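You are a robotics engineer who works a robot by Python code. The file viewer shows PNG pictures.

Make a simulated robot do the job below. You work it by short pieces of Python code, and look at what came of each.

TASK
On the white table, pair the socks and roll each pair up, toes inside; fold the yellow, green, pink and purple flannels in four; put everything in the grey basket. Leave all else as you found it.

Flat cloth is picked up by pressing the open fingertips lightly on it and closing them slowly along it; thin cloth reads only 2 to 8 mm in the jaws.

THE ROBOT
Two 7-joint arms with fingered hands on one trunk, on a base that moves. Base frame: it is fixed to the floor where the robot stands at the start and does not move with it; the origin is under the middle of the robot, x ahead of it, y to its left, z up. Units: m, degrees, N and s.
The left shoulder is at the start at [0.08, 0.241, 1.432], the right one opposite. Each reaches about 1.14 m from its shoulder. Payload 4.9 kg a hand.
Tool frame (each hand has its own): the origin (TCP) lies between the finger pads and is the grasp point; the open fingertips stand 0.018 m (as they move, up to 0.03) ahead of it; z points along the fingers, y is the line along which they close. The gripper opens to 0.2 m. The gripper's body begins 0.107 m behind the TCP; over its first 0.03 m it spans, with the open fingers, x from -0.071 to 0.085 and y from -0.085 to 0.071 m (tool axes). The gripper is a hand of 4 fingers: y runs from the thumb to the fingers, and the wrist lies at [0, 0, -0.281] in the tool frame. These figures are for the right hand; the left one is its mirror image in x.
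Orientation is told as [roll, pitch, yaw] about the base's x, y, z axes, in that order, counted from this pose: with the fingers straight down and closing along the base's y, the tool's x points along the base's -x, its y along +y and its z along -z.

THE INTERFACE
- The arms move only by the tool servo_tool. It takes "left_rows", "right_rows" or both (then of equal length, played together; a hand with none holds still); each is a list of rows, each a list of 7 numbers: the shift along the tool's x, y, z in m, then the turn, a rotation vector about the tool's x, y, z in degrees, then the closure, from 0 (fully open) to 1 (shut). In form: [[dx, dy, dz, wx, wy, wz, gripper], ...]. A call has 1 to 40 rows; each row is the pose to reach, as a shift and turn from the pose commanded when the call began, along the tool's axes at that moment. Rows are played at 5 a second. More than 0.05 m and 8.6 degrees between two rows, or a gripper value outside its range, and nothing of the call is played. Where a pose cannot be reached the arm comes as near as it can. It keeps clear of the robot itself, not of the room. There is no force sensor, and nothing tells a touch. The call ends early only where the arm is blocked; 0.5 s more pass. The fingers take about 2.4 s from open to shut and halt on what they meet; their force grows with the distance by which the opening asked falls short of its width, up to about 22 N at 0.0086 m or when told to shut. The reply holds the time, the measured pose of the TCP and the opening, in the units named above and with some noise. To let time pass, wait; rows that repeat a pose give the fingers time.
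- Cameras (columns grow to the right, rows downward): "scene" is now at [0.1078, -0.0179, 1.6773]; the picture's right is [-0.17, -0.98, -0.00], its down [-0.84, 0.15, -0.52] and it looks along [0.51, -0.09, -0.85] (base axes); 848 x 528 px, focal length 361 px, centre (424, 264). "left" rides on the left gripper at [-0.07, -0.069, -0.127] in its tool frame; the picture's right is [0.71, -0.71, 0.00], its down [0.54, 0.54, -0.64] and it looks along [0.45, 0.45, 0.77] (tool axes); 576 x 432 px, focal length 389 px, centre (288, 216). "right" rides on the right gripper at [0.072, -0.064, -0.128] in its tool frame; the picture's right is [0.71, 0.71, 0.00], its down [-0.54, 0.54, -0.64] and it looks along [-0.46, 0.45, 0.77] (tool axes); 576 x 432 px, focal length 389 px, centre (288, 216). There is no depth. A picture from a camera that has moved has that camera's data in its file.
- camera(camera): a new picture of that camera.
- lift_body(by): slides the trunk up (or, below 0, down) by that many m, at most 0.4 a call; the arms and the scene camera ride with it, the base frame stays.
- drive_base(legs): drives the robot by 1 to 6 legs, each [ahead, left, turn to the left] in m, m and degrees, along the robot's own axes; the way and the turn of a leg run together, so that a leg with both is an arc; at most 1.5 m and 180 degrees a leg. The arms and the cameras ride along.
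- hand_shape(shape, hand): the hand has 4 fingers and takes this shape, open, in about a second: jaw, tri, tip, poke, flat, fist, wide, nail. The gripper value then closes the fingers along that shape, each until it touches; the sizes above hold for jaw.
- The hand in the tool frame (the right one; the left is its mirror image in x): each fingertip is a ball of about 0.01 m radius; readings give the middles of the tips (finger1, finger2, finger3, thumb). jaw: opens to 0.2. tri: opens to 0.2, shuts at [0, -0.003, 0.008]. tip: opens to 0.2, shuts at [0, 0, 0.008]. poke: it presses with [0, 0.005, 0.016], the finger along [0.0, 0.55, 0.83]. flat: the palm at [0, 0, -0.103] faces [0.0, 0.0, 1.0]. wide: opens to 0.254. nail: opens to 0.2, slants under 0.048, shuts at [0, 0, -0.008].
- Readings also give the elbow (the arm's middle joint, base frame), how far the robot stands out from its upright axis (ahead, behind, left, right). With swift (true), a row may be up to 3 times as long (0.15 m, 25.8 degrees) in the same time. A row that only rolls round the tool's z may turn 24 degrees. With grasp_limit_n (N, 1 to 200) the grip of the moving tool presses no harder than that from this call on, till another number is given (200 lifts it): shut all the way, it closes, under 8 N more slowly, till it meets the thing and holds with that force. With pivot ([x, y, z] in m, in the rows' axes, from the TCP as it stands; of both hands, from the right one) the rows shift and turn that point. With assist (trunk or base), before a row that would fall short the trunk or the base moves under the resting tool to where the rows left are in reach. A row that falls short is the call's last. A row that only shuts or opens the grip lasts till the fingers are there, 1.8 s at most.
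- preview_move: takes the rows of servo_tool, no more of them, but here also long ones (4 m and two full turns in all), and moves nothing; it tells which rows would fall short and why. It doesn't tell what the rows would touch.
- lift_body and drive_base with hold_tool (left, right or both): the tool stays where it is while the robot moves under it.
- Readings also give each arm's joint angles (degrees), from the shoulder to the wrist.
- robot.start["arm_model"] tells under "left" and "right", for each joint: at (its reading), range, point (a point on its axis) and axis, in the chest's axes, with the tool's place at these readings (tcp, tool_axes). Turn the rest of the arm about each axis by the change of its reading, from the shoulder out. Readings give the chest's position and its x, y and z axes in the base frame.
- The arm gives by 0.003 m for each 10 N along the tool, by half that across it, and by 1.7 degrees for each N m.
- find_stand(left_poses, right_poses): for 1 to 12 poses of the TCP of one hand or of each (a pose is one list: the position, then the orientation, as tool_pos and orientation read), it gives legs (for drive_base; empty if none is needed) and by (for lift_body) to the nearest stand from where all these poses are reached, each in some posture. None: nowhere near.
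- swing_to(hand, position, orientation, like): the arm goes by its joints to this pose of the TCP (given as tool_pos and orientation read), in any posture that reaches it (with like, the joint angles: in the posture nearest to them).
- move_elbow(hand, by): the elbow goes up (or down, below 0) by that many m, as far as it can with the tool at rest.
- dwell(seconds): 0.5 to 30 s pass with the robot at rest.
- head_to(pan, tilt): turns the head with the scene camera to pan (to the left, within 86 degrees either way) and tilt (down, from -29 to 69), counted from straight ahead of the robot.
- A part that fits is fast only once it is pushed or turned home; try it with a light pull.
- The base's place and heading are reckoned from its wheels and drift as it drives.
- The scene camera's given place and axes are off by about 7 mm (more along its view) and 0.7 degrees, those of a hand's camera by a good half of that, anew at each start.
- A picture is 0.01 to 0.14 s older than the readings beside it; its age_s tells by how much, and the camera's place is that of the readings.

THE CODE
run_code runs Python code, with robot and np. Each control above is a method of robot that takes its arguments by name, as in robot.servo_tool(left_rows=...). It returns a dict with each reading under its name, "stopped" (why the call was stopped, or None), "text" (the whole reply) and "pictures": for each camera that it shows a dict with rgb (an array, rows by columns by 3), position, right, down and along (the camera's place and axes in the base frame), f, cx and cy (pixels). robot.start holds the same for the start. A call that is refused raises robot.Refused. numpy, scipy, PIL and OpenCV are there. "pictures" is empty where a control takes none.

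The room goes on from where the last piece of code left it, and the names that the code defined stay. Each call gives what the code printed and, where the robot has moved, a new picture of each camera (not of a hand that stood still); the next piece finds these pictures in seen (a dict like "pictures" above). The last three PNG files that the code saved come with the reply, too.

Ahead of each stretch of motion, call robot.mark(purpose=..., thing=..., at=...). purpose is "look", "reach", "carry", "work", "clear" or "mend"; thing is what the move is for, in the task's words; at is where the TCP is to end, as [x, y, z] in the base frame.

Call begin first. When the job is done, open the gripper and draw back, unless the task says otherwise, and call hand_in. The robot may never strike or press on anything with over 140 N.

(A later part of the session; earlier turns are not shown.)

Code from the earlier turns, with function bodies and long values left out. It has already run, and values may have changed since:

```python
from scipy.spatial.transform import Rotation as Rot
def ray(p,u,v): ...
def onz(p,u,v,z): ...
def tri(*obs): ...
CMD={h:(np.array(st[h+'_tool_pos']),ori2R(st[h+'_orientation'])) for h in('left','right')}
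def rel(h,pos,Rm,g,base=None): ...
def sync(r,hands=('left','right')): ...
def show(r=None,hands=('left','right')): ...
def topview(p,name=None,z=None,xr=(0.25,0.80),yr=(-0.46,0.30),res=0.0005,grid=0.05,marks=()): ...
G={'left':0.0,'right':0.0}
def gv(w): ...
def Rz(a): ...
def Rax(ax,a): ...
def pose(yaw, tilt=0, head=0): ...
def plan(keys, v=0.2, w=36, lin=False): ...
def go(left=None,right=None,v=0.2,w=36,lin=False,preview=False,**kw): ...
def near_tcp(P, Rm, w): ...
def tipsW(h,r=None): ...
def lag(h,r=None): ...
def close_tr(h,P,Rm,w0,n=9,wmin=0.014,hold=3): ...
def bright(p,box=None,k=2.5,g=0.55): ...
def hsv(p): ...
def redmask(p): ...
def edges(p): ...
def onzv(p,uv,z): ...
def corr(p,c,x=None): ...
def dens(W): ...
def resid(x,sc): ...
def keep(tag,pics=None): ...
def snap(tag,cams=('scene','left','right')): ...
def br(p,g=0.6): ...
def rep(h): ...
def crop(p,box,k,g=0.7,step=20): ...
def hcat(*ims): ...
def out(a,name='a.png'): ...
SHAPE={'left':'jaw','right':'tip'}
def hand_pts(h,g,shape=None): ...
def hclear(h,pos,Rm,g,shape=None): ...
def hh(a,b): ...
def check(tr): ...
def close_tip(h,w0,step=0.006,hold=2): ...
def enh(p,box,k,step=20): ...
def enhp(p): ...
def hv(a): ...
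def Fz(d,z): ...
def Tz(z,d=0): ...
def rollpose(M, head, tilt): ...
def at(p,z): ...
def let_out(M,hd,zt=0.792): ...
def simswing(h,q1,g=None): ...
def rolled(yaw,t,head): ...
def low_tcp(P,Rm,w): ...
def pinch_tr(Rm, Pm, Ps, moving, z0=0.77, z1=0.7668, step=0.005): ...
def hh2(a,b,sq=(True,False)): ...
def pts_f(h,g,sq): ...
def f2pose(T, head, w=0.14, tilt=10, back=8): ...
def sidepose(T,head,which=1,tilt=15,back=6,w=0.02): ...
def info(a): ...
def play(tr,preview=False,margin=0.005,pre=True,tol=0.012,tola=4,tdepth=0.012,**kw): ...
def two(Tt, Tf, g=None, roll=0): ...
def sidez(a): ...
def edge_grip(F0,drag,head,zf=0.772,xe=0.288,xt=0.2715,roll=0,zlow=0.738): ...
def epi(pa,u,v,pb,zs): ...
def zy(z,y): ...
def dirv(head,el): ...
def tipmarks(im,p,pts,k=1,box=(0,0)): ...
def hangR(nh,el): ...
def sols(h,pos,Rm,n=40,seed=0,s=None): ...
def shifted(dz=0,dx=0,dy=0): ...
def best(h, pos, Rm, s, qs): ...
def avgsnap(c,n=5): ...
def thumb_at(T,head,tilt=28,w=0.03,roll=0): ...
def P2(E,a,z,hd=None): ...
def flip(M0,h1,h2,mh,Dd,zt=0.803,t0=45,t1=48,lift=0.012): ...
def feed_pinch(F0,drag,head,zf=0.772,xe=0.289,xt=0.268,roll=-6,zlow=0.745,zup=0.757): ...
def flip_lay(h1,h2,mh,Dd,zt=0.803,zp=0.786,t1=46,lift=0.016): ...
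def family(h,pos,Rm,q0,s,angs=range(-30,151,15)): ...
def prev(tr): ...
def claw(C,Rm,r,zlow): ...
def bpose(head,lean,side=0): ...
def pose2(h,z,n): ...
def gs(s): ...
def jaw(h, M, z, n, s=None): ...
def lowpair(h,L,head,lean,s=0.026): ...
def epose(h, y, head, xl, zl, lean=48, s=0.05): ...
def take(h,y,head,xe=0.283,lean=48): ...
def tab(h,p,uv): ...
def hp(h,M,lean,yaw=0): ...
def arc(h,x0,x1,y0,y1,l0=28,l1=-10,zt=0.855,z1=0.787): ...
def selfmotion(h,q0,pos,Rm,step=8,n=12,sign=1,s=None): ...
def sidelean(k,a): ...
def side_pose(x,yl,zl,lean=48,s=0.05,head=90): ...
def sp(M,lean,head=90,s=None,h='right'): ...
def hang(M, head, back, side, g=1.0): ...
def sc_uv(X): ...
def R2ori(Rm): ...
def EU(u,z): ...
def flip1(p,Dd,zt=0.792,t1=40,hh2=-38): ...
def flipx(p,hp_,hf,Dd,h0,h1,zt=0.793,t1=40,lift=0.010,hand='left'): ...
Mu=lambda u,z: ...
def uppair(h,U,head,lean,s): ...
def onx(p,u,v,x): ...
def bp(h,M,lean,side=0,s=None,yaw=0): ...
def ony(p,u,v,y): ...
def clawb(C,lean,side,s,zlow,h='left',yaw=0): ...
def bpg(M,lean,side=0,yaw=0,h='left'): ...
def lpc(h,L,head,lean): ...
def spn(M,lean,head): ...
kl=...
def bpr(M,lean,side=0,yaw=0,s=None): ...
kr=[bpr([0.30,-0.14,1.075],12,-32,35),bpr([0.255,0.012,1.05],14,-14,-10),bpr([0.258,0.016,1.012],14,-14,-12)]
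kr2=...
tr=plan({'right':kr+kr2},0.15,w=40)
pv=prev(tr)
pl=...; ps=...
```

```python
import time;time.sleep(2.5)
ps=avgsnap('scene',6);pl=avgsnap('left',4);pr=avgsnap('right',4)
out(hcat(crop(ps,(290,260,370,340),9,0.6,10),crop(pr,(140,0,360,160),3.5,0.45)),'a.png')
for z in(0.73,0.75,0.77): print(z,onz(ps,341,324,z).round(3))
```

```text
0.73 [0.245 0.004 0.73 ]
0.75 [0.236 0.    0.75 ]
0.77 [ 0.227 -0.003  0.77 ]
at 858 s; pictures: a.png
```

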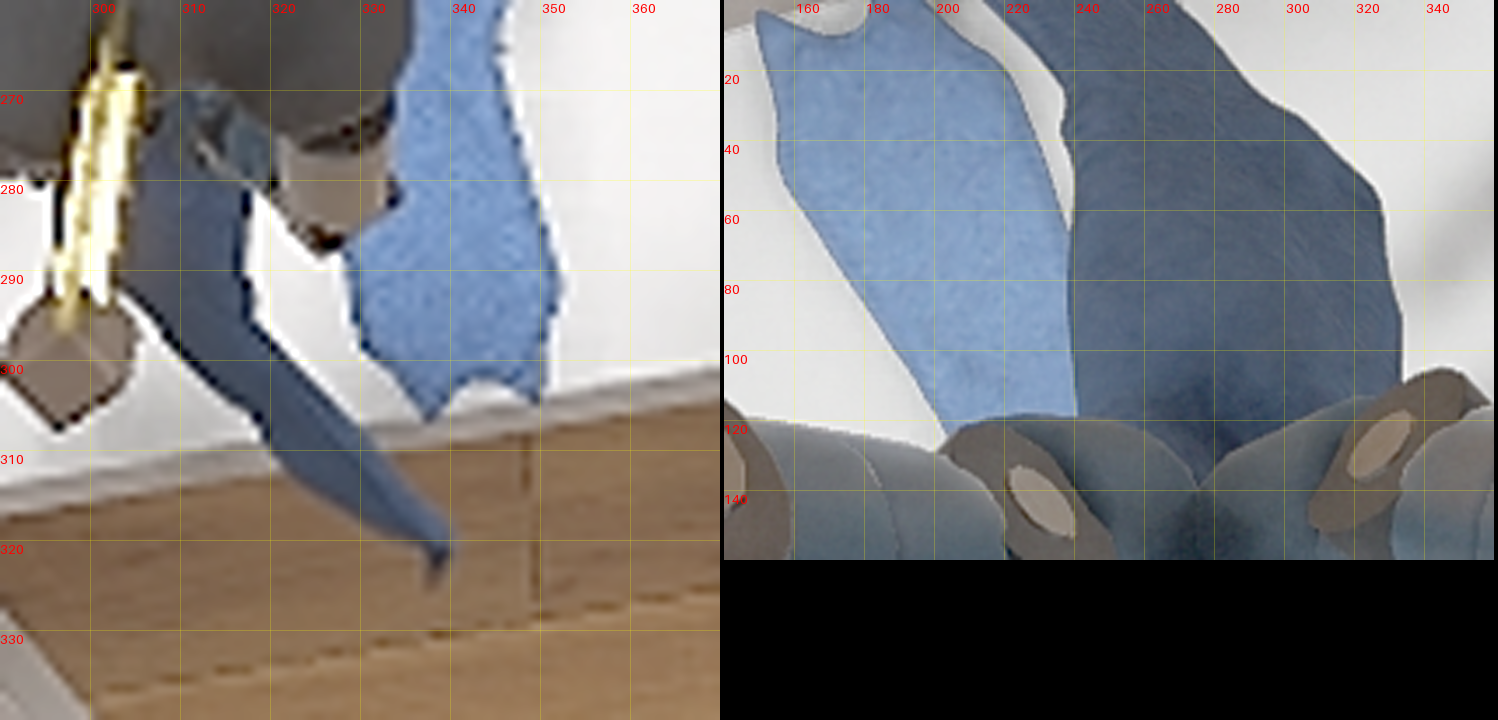

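```python
kr2=[bpr([0.285,0.005,1.008],14,-14,-4),bpr([0.325,0.002,0.993],14,-16,-6),bpr([0.40,-0.010,0.945],14,-24,-12),bpr([0.475,-0.040,0.868],14,-36,-20),bpr([0.532,-0.067,0.790],12,-42,-26)]
tr=plan({'right':kr2},0.1,w=40);pv=prev(tr);print(pv,check(tr),len(tr['right']))
if pv==['every row is in reach']:
    go(right=kr2[:3],v=0.08,w=40)
    ps=avgsnap('scene',6);pl=avgsnap('left',4)
    topview(ps,'a.png',xr=(0.22,0.6),yr=(-0.2,0.15),res=0.0005,z=0.767);out(bright(pl,None,1.5,0.55),'b.png')
```

```text
['every row is in reach'] {('right', 'table'): (0.01, 'finger', 21)} 22
at 862 s; pictures: scene, right, a.png, b.png
```

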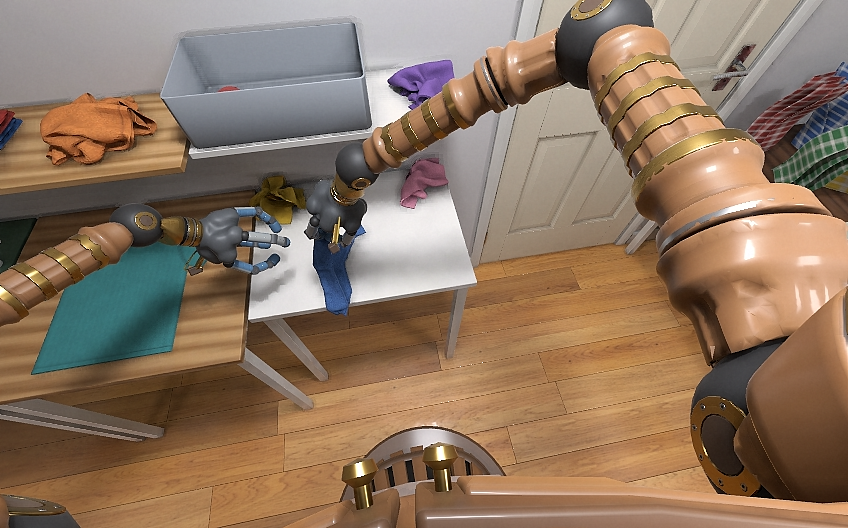

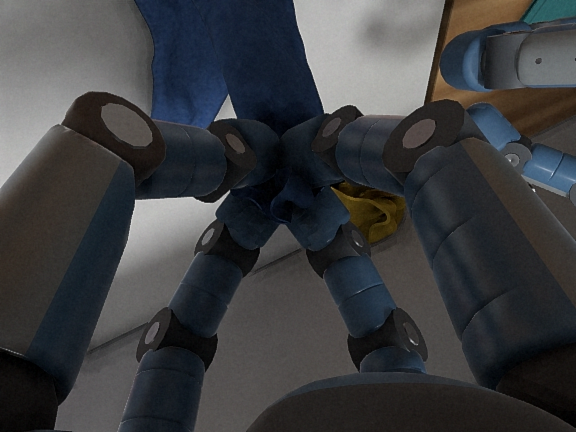

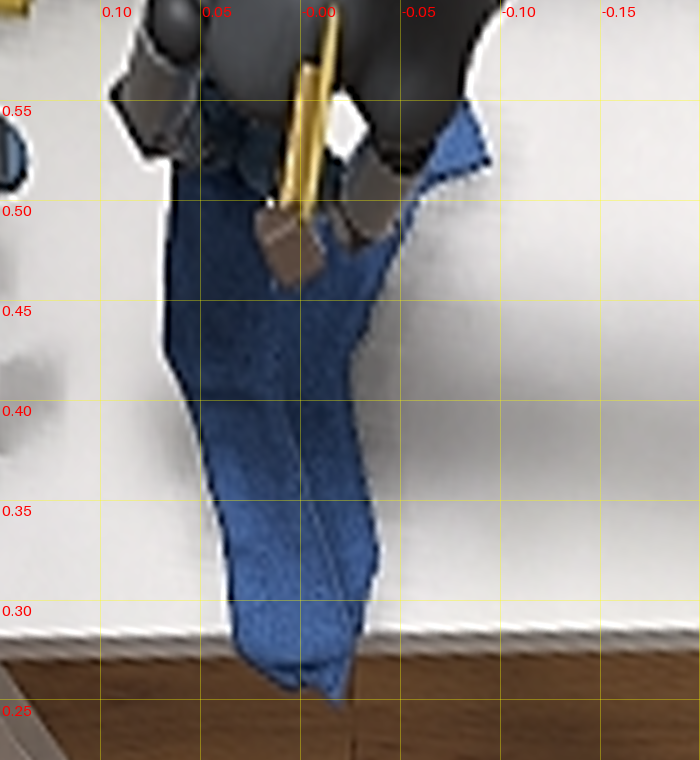

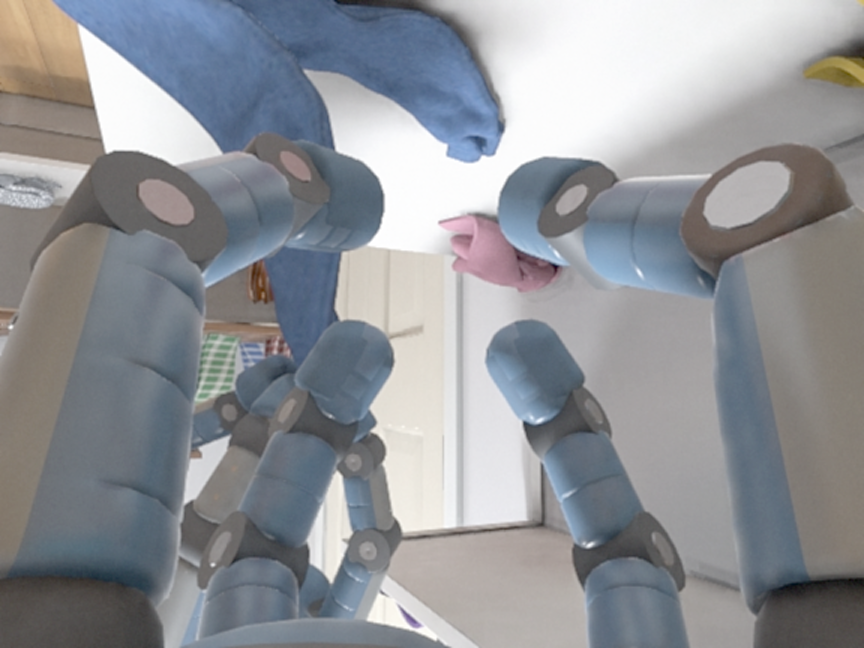

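```python
kr3=[bpr([0.468,-0.050,0.878],14,-36,-22),bpr([0.522,-0.072,0.796],12,-42,-30)]
go(right=kr3,v=0.08,w=40)
ps=avgsnap('scene',6);pl=avgsnap('left',4)
topview(ps,'a.png',xr=(0.22,0.6),yr=(-0.2,0.15),res=0.0005,z=0.77);out(bright(pl,None,1.5,0.55),'b.png')
```

```text
near: {('right', 'table'): (0.015, 'finger', 13)}
at 866 s; pictures: scene, right, a.png, b.png
```

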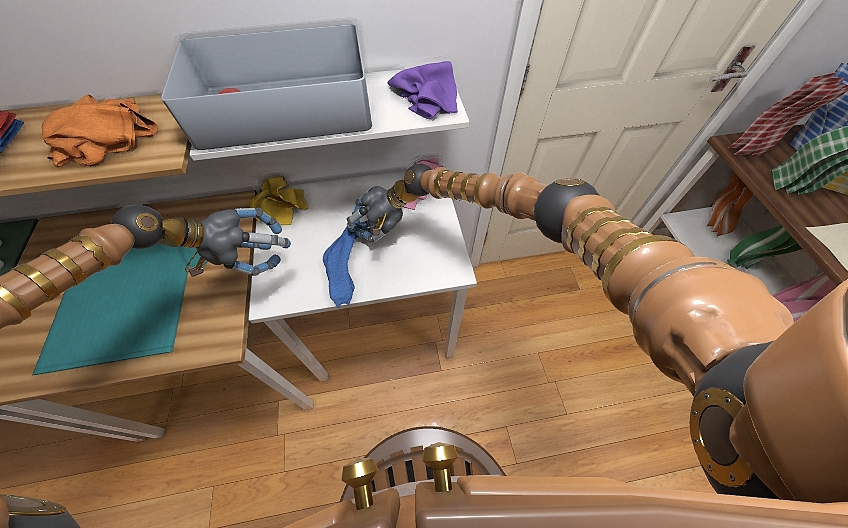

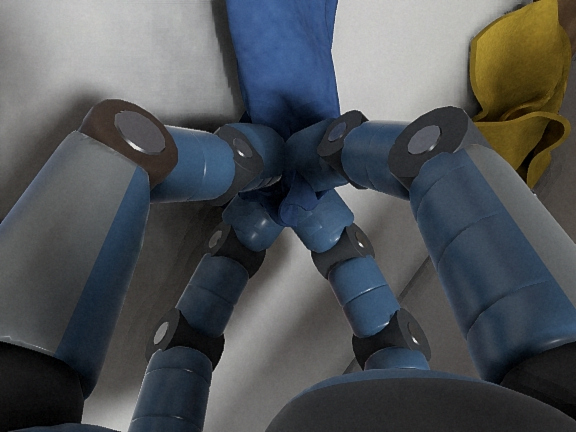

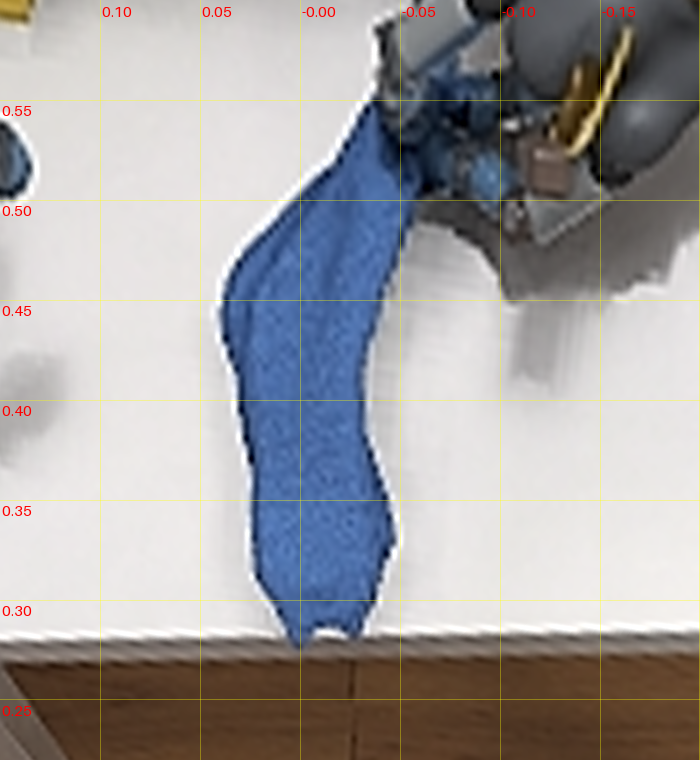

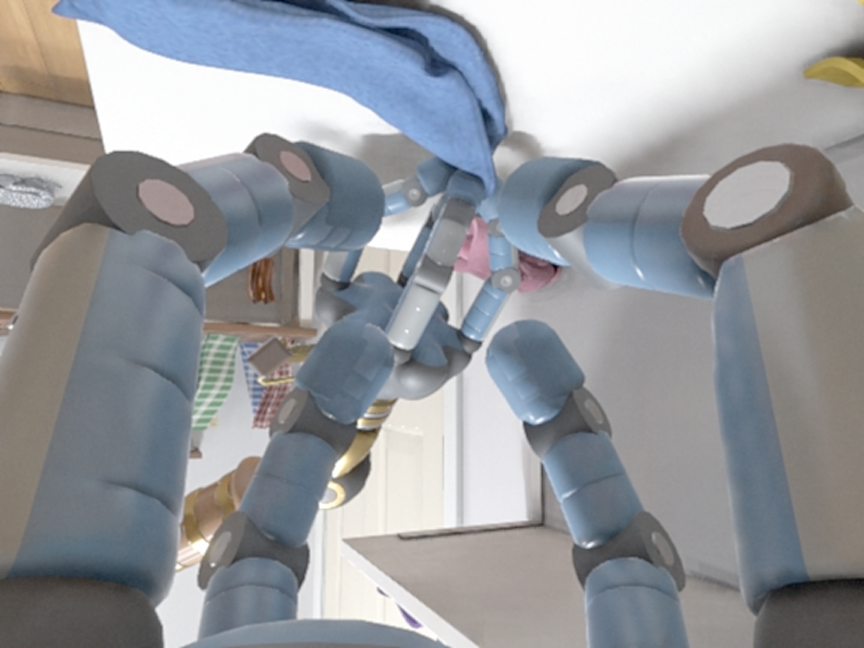

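```python
robot.mark(purpose='clear',thing='blue socks',at=[0.46,-0.26,0.86])
kr=[bpr([0.526,-0.073,0.787],12,-42,-30),(*bpr([0.533,-0.080,0.794],12,-42,-30,s=0.036),0.6),(*bpr([0.538,-0.12,0.82],10,-44,-10,s=0.036),0.6),lpc('right',[0.47,-0.24,0.84],85,46)]
tr=plan({'right':kr},0.12,w=50);pv=prev(tr);print(pv,check(tr),len(tr['right']))
if pv==['every row is in reach']:
    play(tr)
    ps=avgsnap('scene',6)
    topview(ps,'a.png',xr=(0.22,0.6),yr=(-0.2,0.15),res=0.0005,z=0.77)
```

```text
['every row is in reach'] {('right', 'table'): (0.004, 'finger', 1)} 16
near: {('right', 'table'): (0.004, 'finger', 1)}
Traceback (most recent call last):
  File "code328", line 5, in <module>
    play(tr)
    ~~~~^^^^
  File "code123", line 21, in play
    r=robot.servo_tool(**{h+'_rows':[rel(h,*x) for x in t[i:j]] for h,t in tr.items()},**kw)
Refused: row 8 steps farther than a row can; nothing moved
at 866 s; pictures: scene
```

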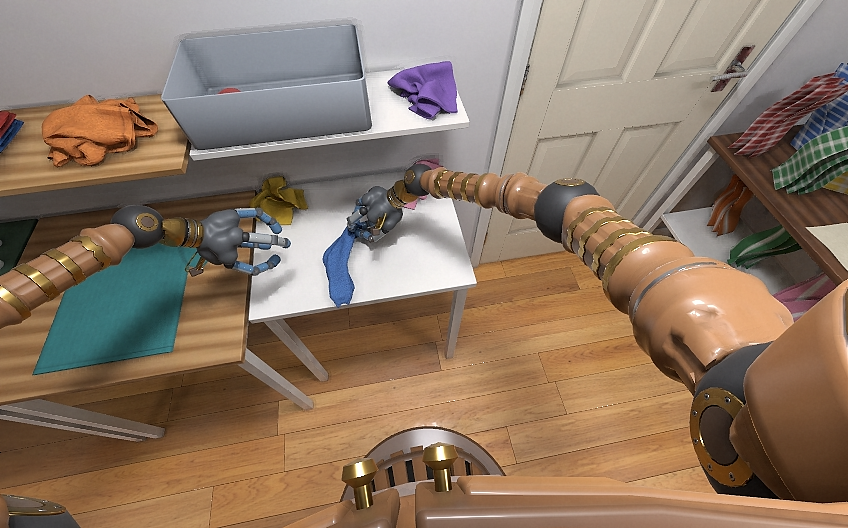

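```python
go(right=kr,v=0.12,w=42)
ps=avgsnap('scene',6)
topview(ps,'a.png',xr=(0.22,0.6),yr=(-0.2,0.15),res=0.0005,z=0.77)
k0=two([0.245,-0.010,0.795],[0.312,-0.012,0.815],roll=3)
print(Rot.from_matrix(CMD['left'][1].T@k0[1]).magnitude()*57.3)
```

```text
near: {('right', 'table'): (0.004, 'finger', 1)}
108.02420921515822
at 874 s; pictures: scene, right, a.png
```

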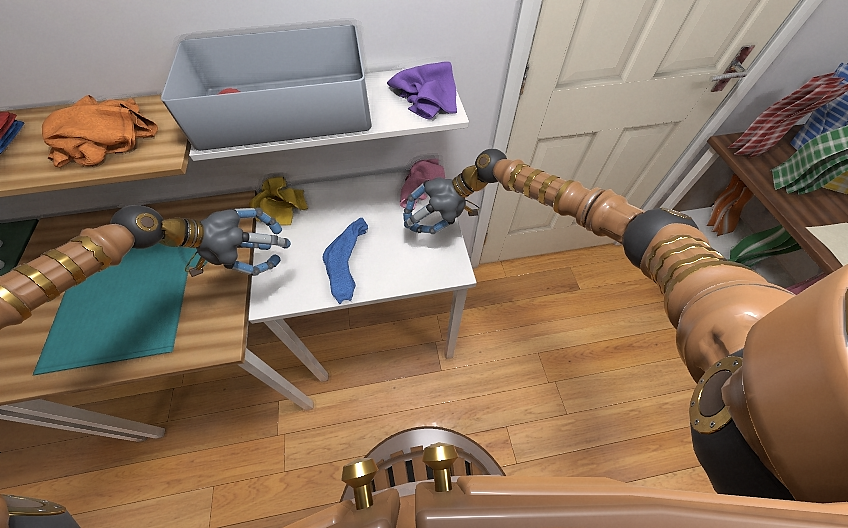

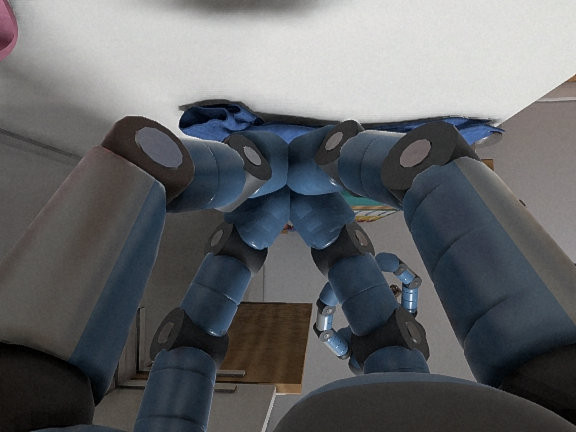

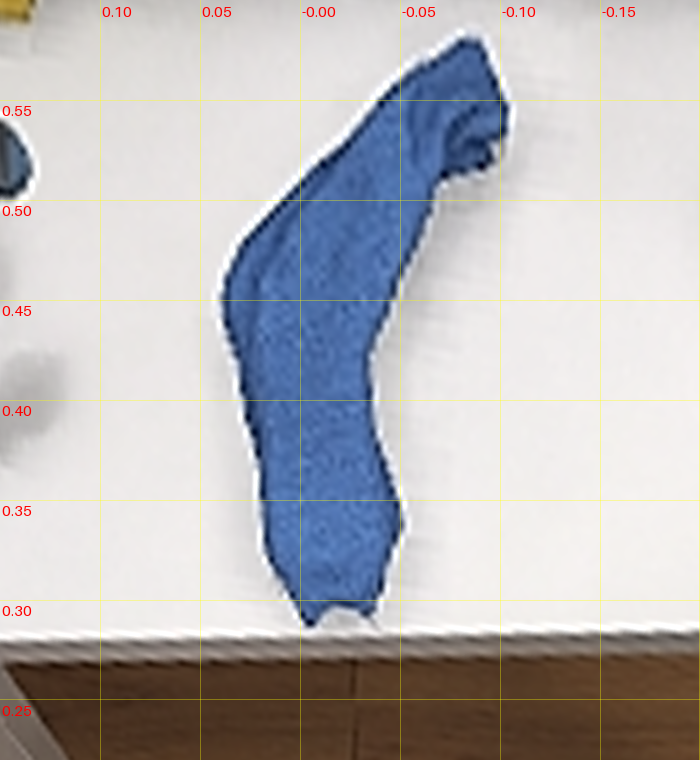

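```python
F0=np.array([0.324,-0.016,0.7712]);F1=np.array([0.2885,-0.016,0.7712])
robot.mark(purpose='reach',thing='blue socks',at=[0.3,-0.016,0.77])
r=robot.hand_shape(shape='tip',hand='left');SHAPE['left']='tip';sync(r,hands=());G['left']=0.0
ks=[two([0.250,-0.008,0.800],[0.324,-0.016,0.822],roll=2),(*two([0.255,-0.011,0.750],F0,roll=3),0.8),(*two([0.256,-0.012,0.744],(F0+F1)/2,roll=4),0.5),(*two([0.267,-0.014,0.745],F1,roll=5),0.6)]
tr=plan({'left':ks},0.12,w=42);pv=prev(tr);print(pv,check(tr),len(tr['left']))
if pv==['every row is in reach']:
    play(tr);rep('left');print(tipsW('left').round(4))
    ps=avgsnap('scene');pl=avgsnap('left')
    topview(ps,'a.png',xr=(0.2,0.6),yr=(-0.2,0.15),res=0.0005,z=0.77);out(crop(pl,(130,30,460,360),3,0.6),'b.png')
```

```text
['every row is in reach'] {('left', 'table'): (-0.009, 'side', 16)} 23
near: {('left', 'table'): (-0.009, 'side', 16)}
left lag [ 0.5 -0.3 -0.4] tipz [0.7625 0.7819 0.7777 0.7487] open 0.036 [[-0.1438, 0.0006, -0.0111], [-0.0001, 0.0288, 0.005], [0.1426, -0.0002, -0.0116], [-0.0003, -0.014, 0.0052]]
[[ 0.2596 -0.1591  0.7625]
 [ 0.2941 -0.0172  0.7819]
 [ 0.2672  0.1268  0.7777]
 [ 0.2673 -0.0148  0.7487]]
at 881 s; pictures: scene, right, left, a.png, b.png
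```

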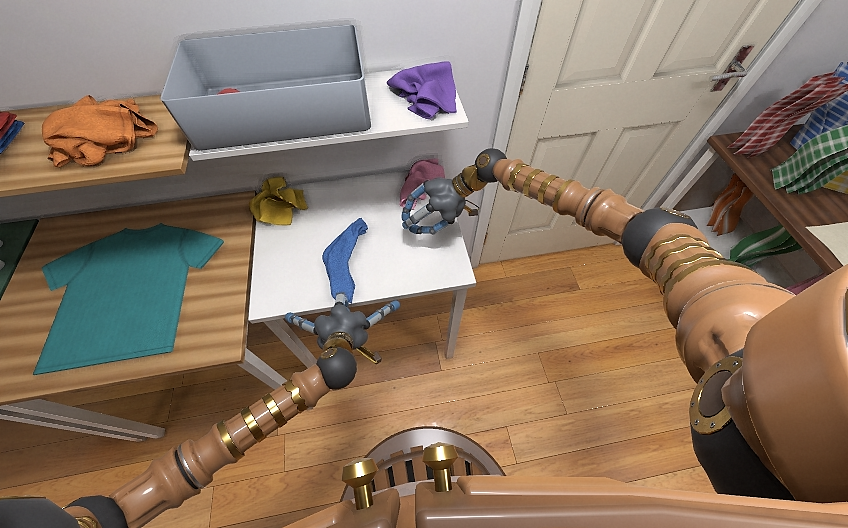

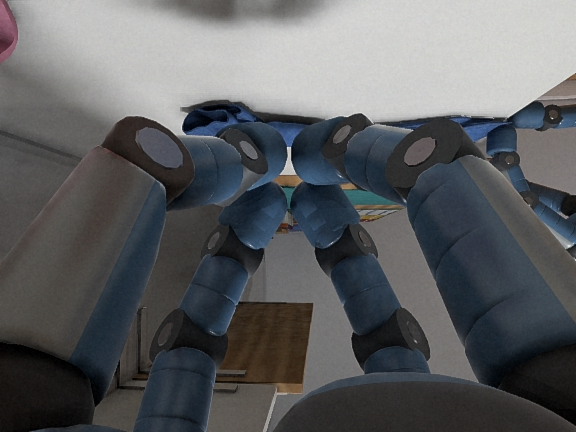

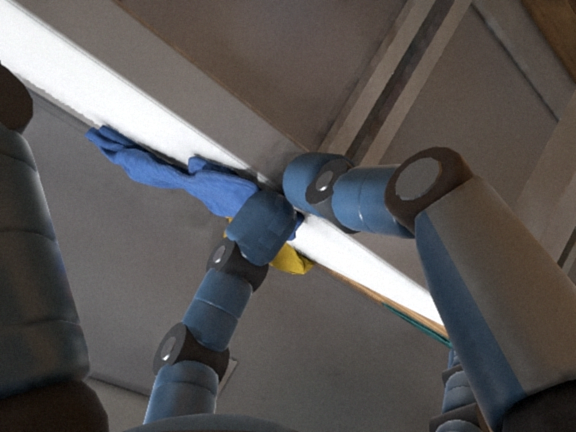

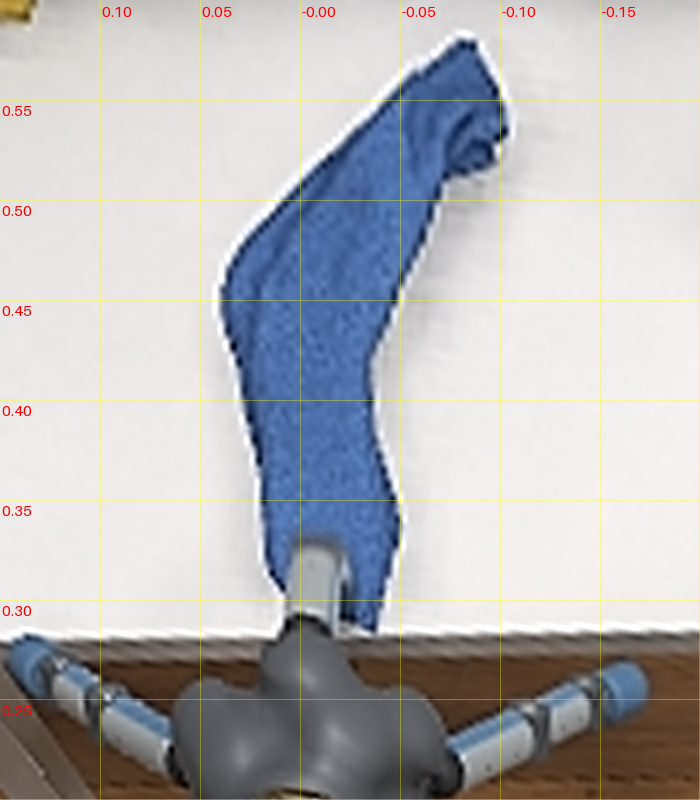

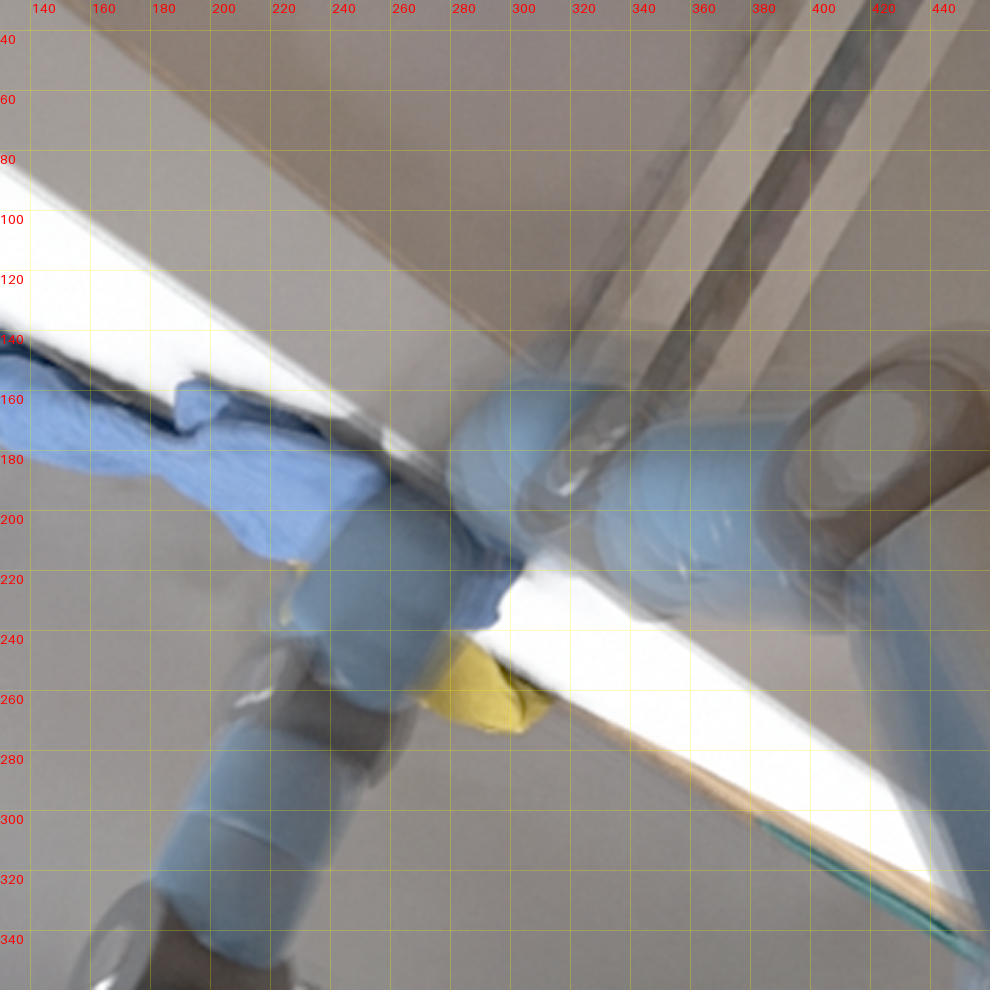

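```python
ks=[(*two([0.258,-0.011,0.752],[0.305,-0.016,0.792],roll=5),0.5),(*two([0.257,-0.011,0.752],[0.325,-0.016,0.786],roll=5),0.5),(*two([0.257,-0.011,0.750],F0,roll=5),0.5),(*two([0.256,-0.012,0.744],(F0+F1)/2,roll=5),0.8),(*two([0.262,-0.013,0.744],F1,roll=6),0.8)]
tr=plan({'left':ks},0.12,w=42);pv=prev(tr);print(pv,check(tr),len(tr['left']))
if pv==['every row is in reach']:
    play(tr);rep('left');print(tipsW('left').round(4))
    ps=avgsnap('scene');pl=avgsnap('left')
    topview(ps,'a.png',xr=(0.2,0.6),yr=(-0.2,0.15),res=0.0005,z=0.77);out(crop(pl,(130,30,460,360),3,0.6),'b.png')
```

```text
['every row is in reach'] {('left', 'table'): (-0.018, 'side', 8)} 17
near: {('left', 'table'): (-0.018, 'side', 8)}
Traceback (most recent call last):
  File "code331", line 4, in <module>
    play(tr);rep('left');print(tipsW('left').round(4))
    ~~~~^^^^
  File "code123", line 14, in play
    if (k=='table' and d<-tdepth) or (k!='table' and d<margin): raise RuntimeError('too near, not played')
                                                                ^^^^^^^^^^^^^^^^^^^^^^^^^^^^^^^^^^^^^^^^^^
RuntimeError: too near, not played
at 881 s; pictures: scene
```

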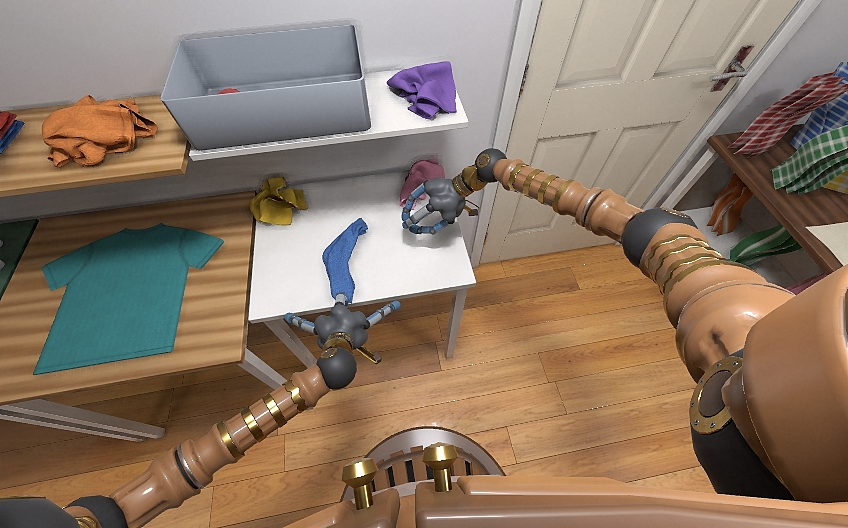

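```python
ks=[(*two([0.258,-0.008,0.752],[0.305,-0.016,0.792],roll=4),0.5),(*two([0.257,-0.004,0.753],[0.325,-0.016,0.786],roll=3),0.5),(*two([0.257,-0.004,0.753],F0,roll=3),0.5),(*two([0.255,-0.007,0.745],(F0+F1)/2,roll=5),0.8),(*two([0.262,-0.011,0.744],F1,roll=6),0.8)]
tr=plan({'left':ks},0.12,w=42);pv=prev(tr);print(pv,check(tr),len(tr['left']))
if pv==['every row is in reach']:
    play(tr);rep('left');print(tipsW('left').round(4))
    ps=avgsnap('scene');pl=avgsnap('left')
    topview(ps,'a.png',xr=(0.2,0.6),yr=(-0.2,0.15),res=0.0005,z=0.77);out(crop(pl,(130,30,460,360),3,0.6),'b.png')
```

```text
['every row is in reach'] {('left', 'table'): (-0.004, 'side', 16)} 17
near: {('left', 'table'): (-0.004, 'side', 16)}
left lag [ 0.6 -0.3 -0.5] tipz [0.7628 0.7786 0.7788 0.7439] open 0.03 [[-0.1476, 0.0004, -0.0144], [0.0001, 0.0303, 0.0081], [0.1419, -0.0006, -0.0095], [-0.0002, -0.0191, 0.0075]]
[[ 0.2434 -0.1595  0.7628]
 [ 0.2968 -0.0177  0.7786]
 [ 0.2789  0.1274  0.7788]
 [ 0.2622 -0.0116  0.7439]]
at 886 s; pictures: scene, left, a.png, b.png
```

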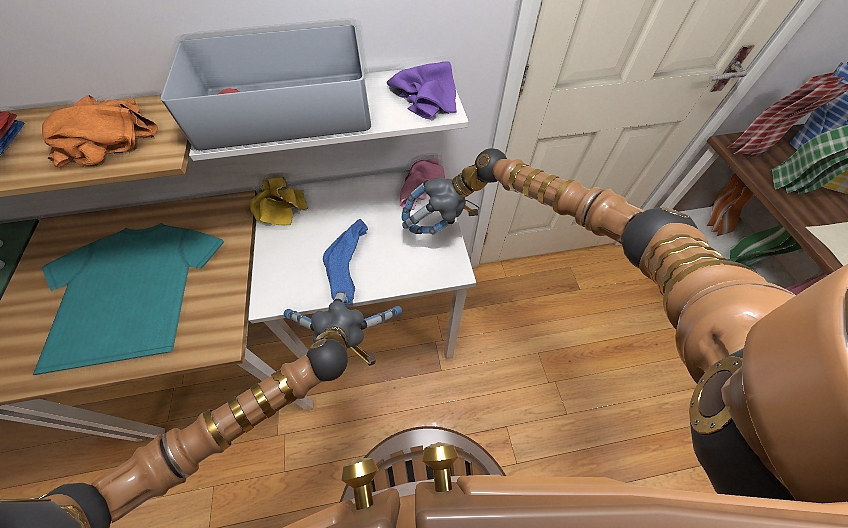

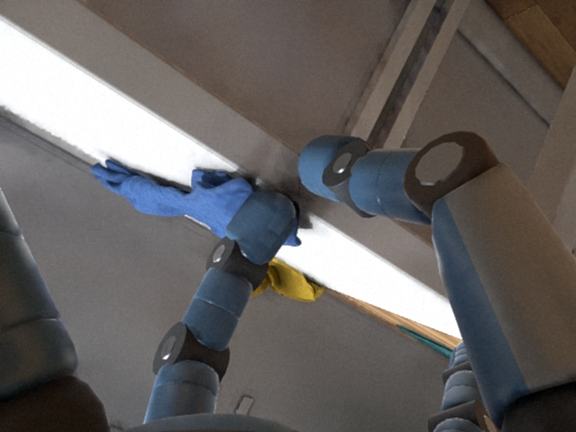

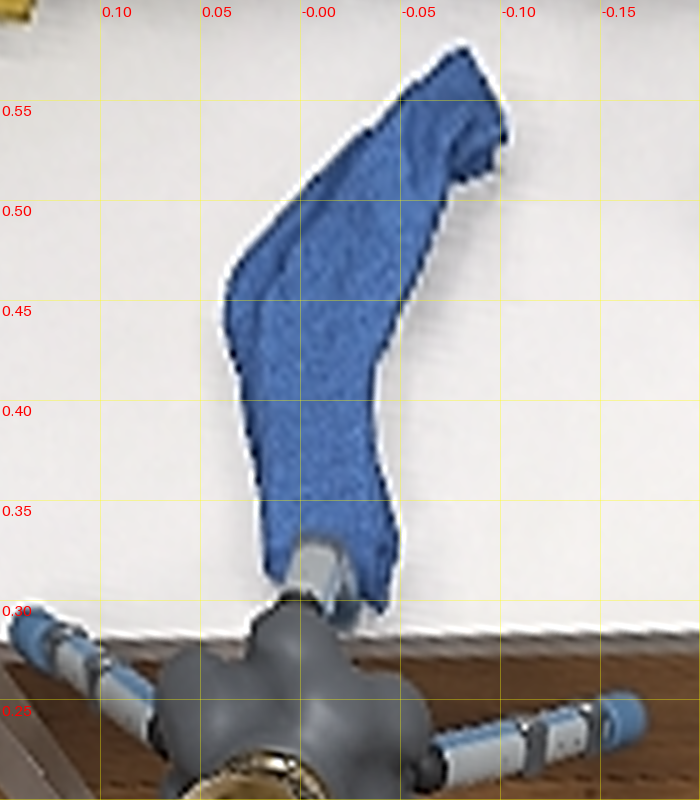

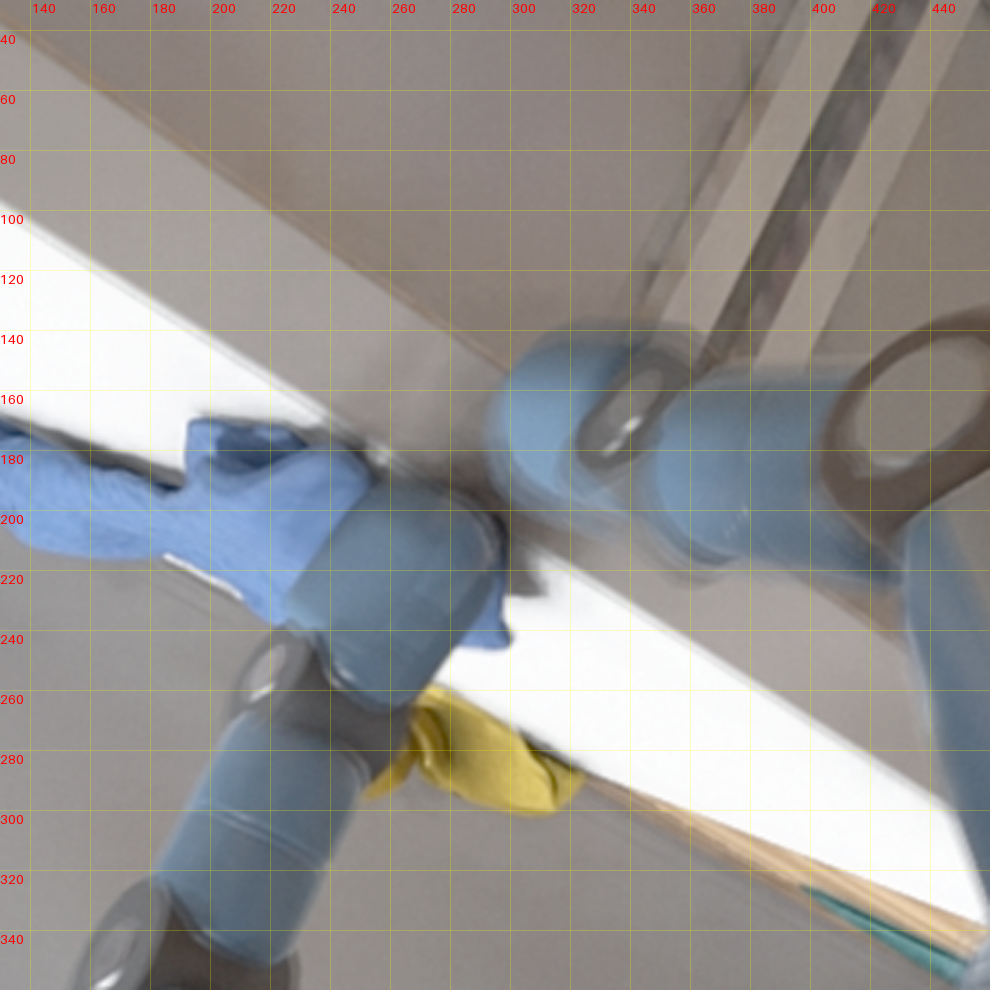

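```python
pl=avgsnap('left',8);pr=avgsnap('right',8);ps=avgsnap('scene',10)
out(hcat(crop(pl,(150,120,360,290),4,0.5),crop(pr,(440,90,576,200),5,0.5)),'b.png')
out(crop(ps,(320,270,365,315),16,0.6,10),'a.png')
```

```text
at 886 s; pictures: b.png, a.png
```

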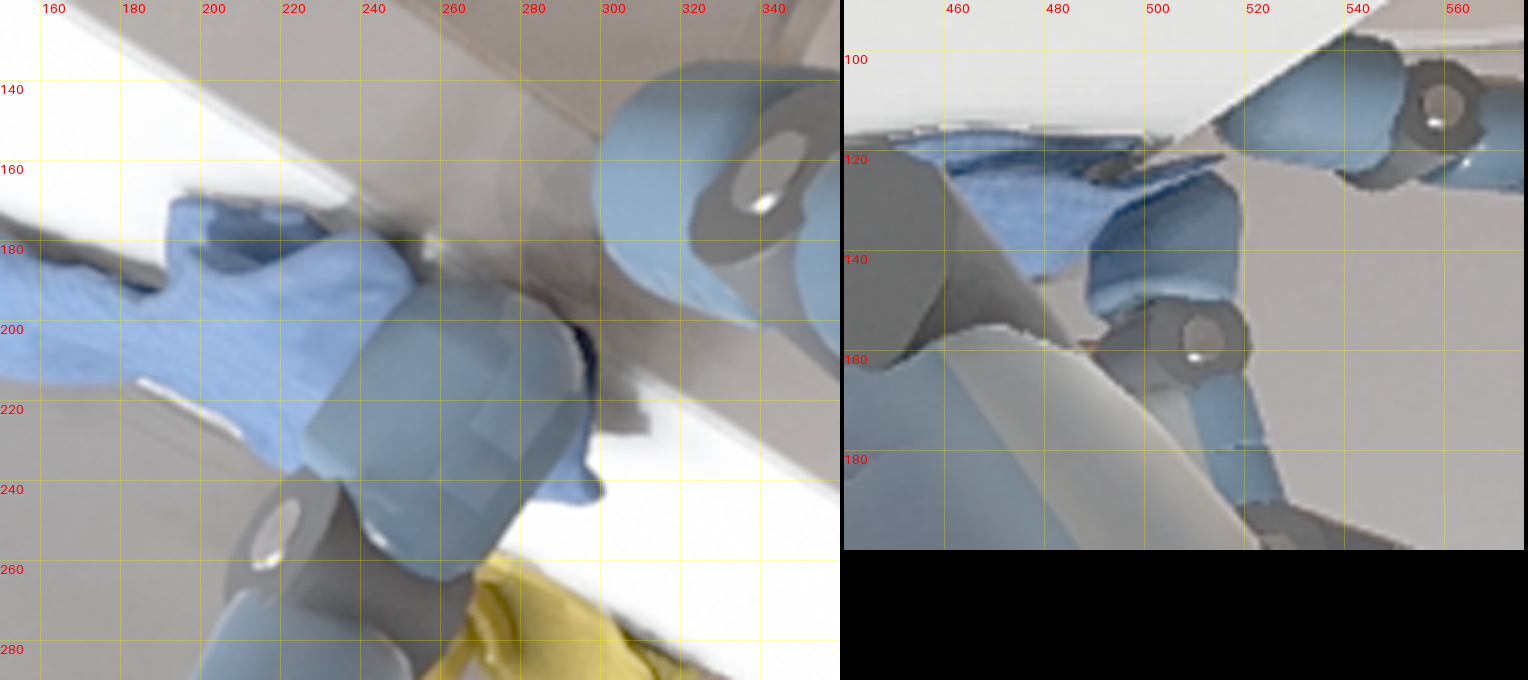

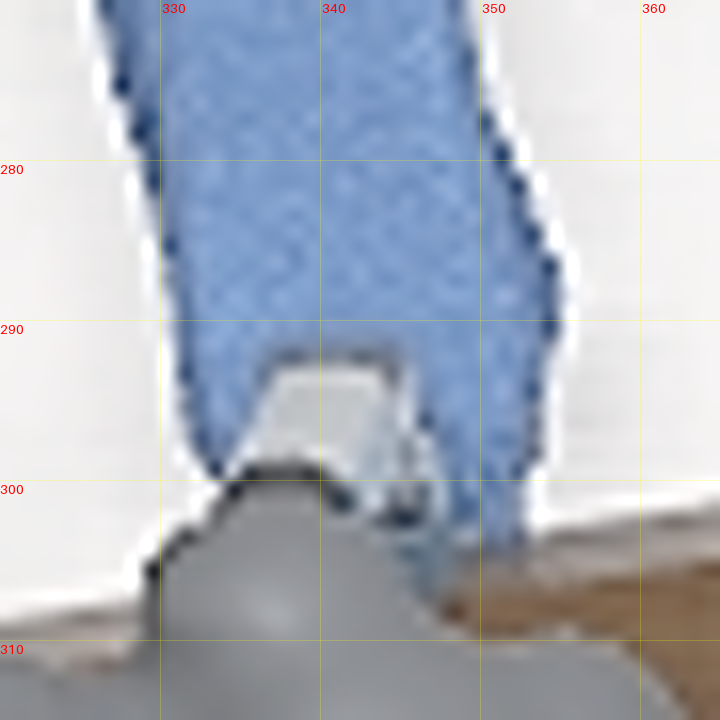

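```python
dv=np.array([-0.064,0.011,-0.015])
def cst(F,roll=2): F=np.array(F,float);return two(F+dv,F,roll=roll)
ks=[(*two([0.255,-0.010,0.758],[0.290,-0.016,0.794],roll=4),0.5),(*cst([0.326,-0.016,0.790]),0.7),(*cst([0.327,-0.016,0.7708]),0.6),(*cst([0.288,-0.016,0.7708]),1.2)]
tr=plan({'left':ks},0.12,w=42);pv=prev(tr);print(pv,check(tr),len(tr['left']))
if pv==['every row is in reach']:
    play(tr);rep('left');print(tipsW('left').round(4))
    ps=avgsnap('scene');pl=avgsnap('left');pr=avgsnap('right')
    topview(ps,'a.png',xr=(0.2,0.6),yr=(-0.2,0.15),res=0.0005,z=0.77);out(hcat(crop(pl,(130,30,460,360),2.5,0.6),crop(pr,(440,80,576,200),5,0.5)),'b.png')
```

```text
['every row is in reach'] {('left', 'table'): (-0.002, 'side', 9)} 16
near: {('left', 'table'): (-0.002, 'side', 9)}
left lag [ 1.2 -0.8  3. ] tipz [0.7825 0.7732 0.7909 0.7581] open 0.0452 [[-0.1459, 0.0, -0.0134], [-0.0005, 0.0314, 0.0085], [0.146, -0.0002, -0.0126], [0.0002, -0.0331, 0.0085]]
[[ 0.2287 -0.1551  0.7825]
 [ 0.2874 -0.017   0.7732]
 [ 0.2758  0.1328  0.7909]
 [ 0.2257 -0.0057  0.7581]]
at 890 s; pictures: scene, left, a.png, b.png
```

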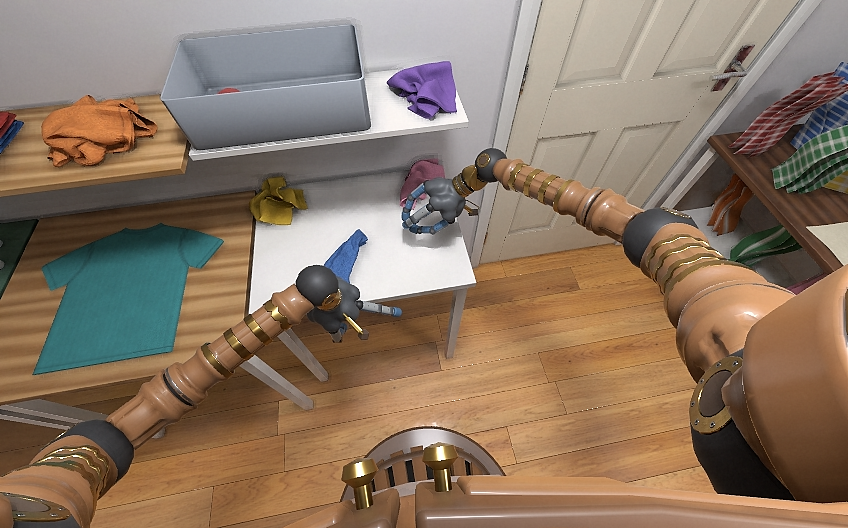

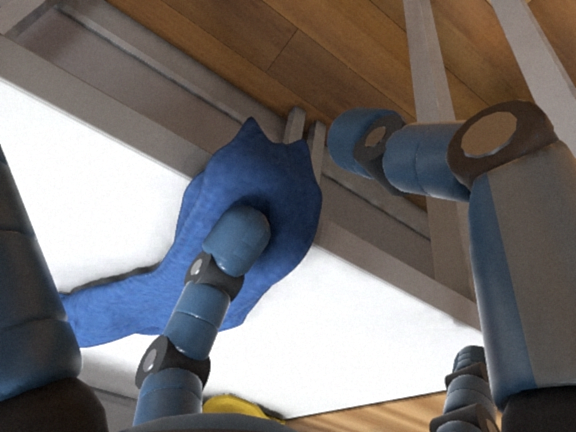

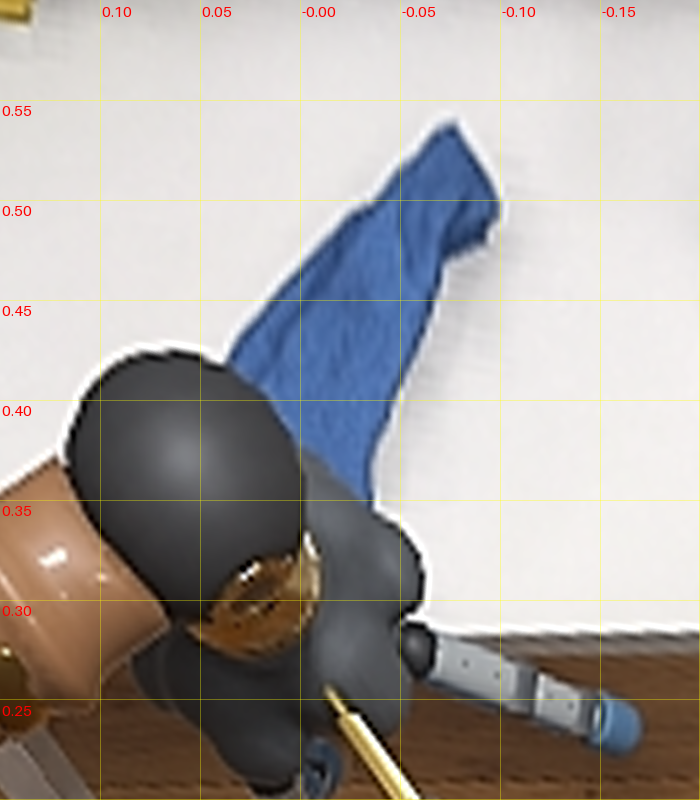

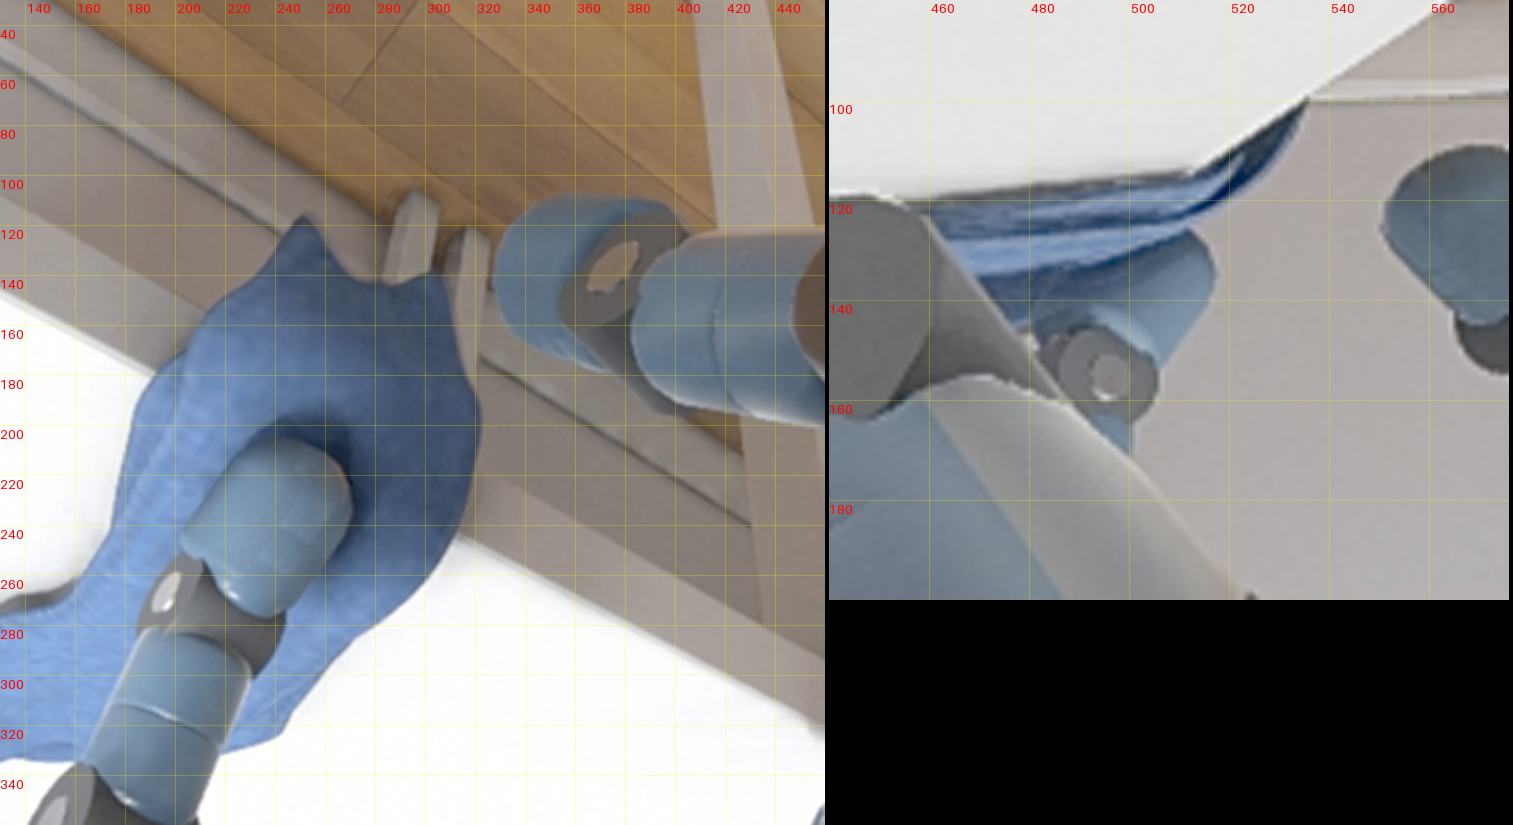

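```python
print(tri((pr,535,100),(pl,250,118)),tri((pr,535,100),(pl,303,140)))
for uv in[(250,118),(275,143),(303,140)]:
    o,d=ray(pl,*uv);print(uv,[(o+d*(z-o[2])/d[2]).round(3).tolist() for z in(0.76,0.75,0.74)])
for uv in[(535,100),(527,114),(516,122)]: print(uv,ony(pr,*uv,-0.02).round(3))
```

```text
(array([ 0.2602, -0.0354,  0.74  ]), [0.0046, 0.0046]) (array([ 0.2521, -0.0118,  0.7357]), [0.0005, 0.0005])
(250, 118) [[0.24, -0.043, 0.76], [0.248, -0.041, 0.75], [0.255, -0.038, 0.74]]
(275, 143) [[0.244, -0.029, 0.76], [0.252, -0.025, 0.75], [0.26, -0.022, 0.74]]
(303, 140) [[0.235, -0.021, 0.76], [0.242, -0.017, 0.75], [0.249, -0.013, 0.74]]
(535, 100) [ 0.256 -0.02   0.738]
(527, 114) [ 0.264 -0.02   0.751]
(516, 122) [ 0.274 -0.02   0.759]
at 890 s; pictures: none, as the robot has not moved
```

```python
ks=[(*cst([0.303,-0.016,0.7708]),0.7),(*two([0.246,-0.008,0.740],[0.304,-0.017,0.7745],roll=4),0.6),(*two([0.266,-0.012,0.739],[0.305,-0.019,0.779],roll=6),0.7)]
tr=plan({'left':ks},0.12,w=42);pv=prev(tr);print(pv,check(tr),len(tr['left']))
if pv==['every row is in reach']:
    play(tr);rep('left');print(tipsW('left').round(4))
    ps=avgsnap('scene');pl=avgsnap('left');pr=avgsnap('right')
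    topview(ps,'a.png',xr=(0.2,0.6),yr=(-0.2,0.15),res=0.0005,z=0.77);out(hcat(crop(pl,(130,30,460,360),2.5,0.6),crop(pr,(440,80,576,200),5,0.5)),'b.png')
```

```text
['every row is in reach'] {('left', 'table'): (-0.005, 'side', 6)} 11
near: {('left', 'table'): (-0.005, 'side', 6)}
left lag [ 0.  -0.7  0.9] tipz [0.7591 0.7739 0.7765 0.7552] open 0.0317 [[-0.1328, 0.0003, -0.0031], [-0.0004, 0.0081, -0.0038], [0.1325, 0.0003, -0.0029], [-0.0004, -0.0133, 0.0012]]
[[ 0.2642 -0.1478  0.7591]
 [ 0.2827 -0.0173  0.7739]
 [ 0.2915  0.1156  0.7765]
 [ 0.2714 -0.0148  0.7552]]
at 894 s; pictures: scene, left, a.png, b.png
```

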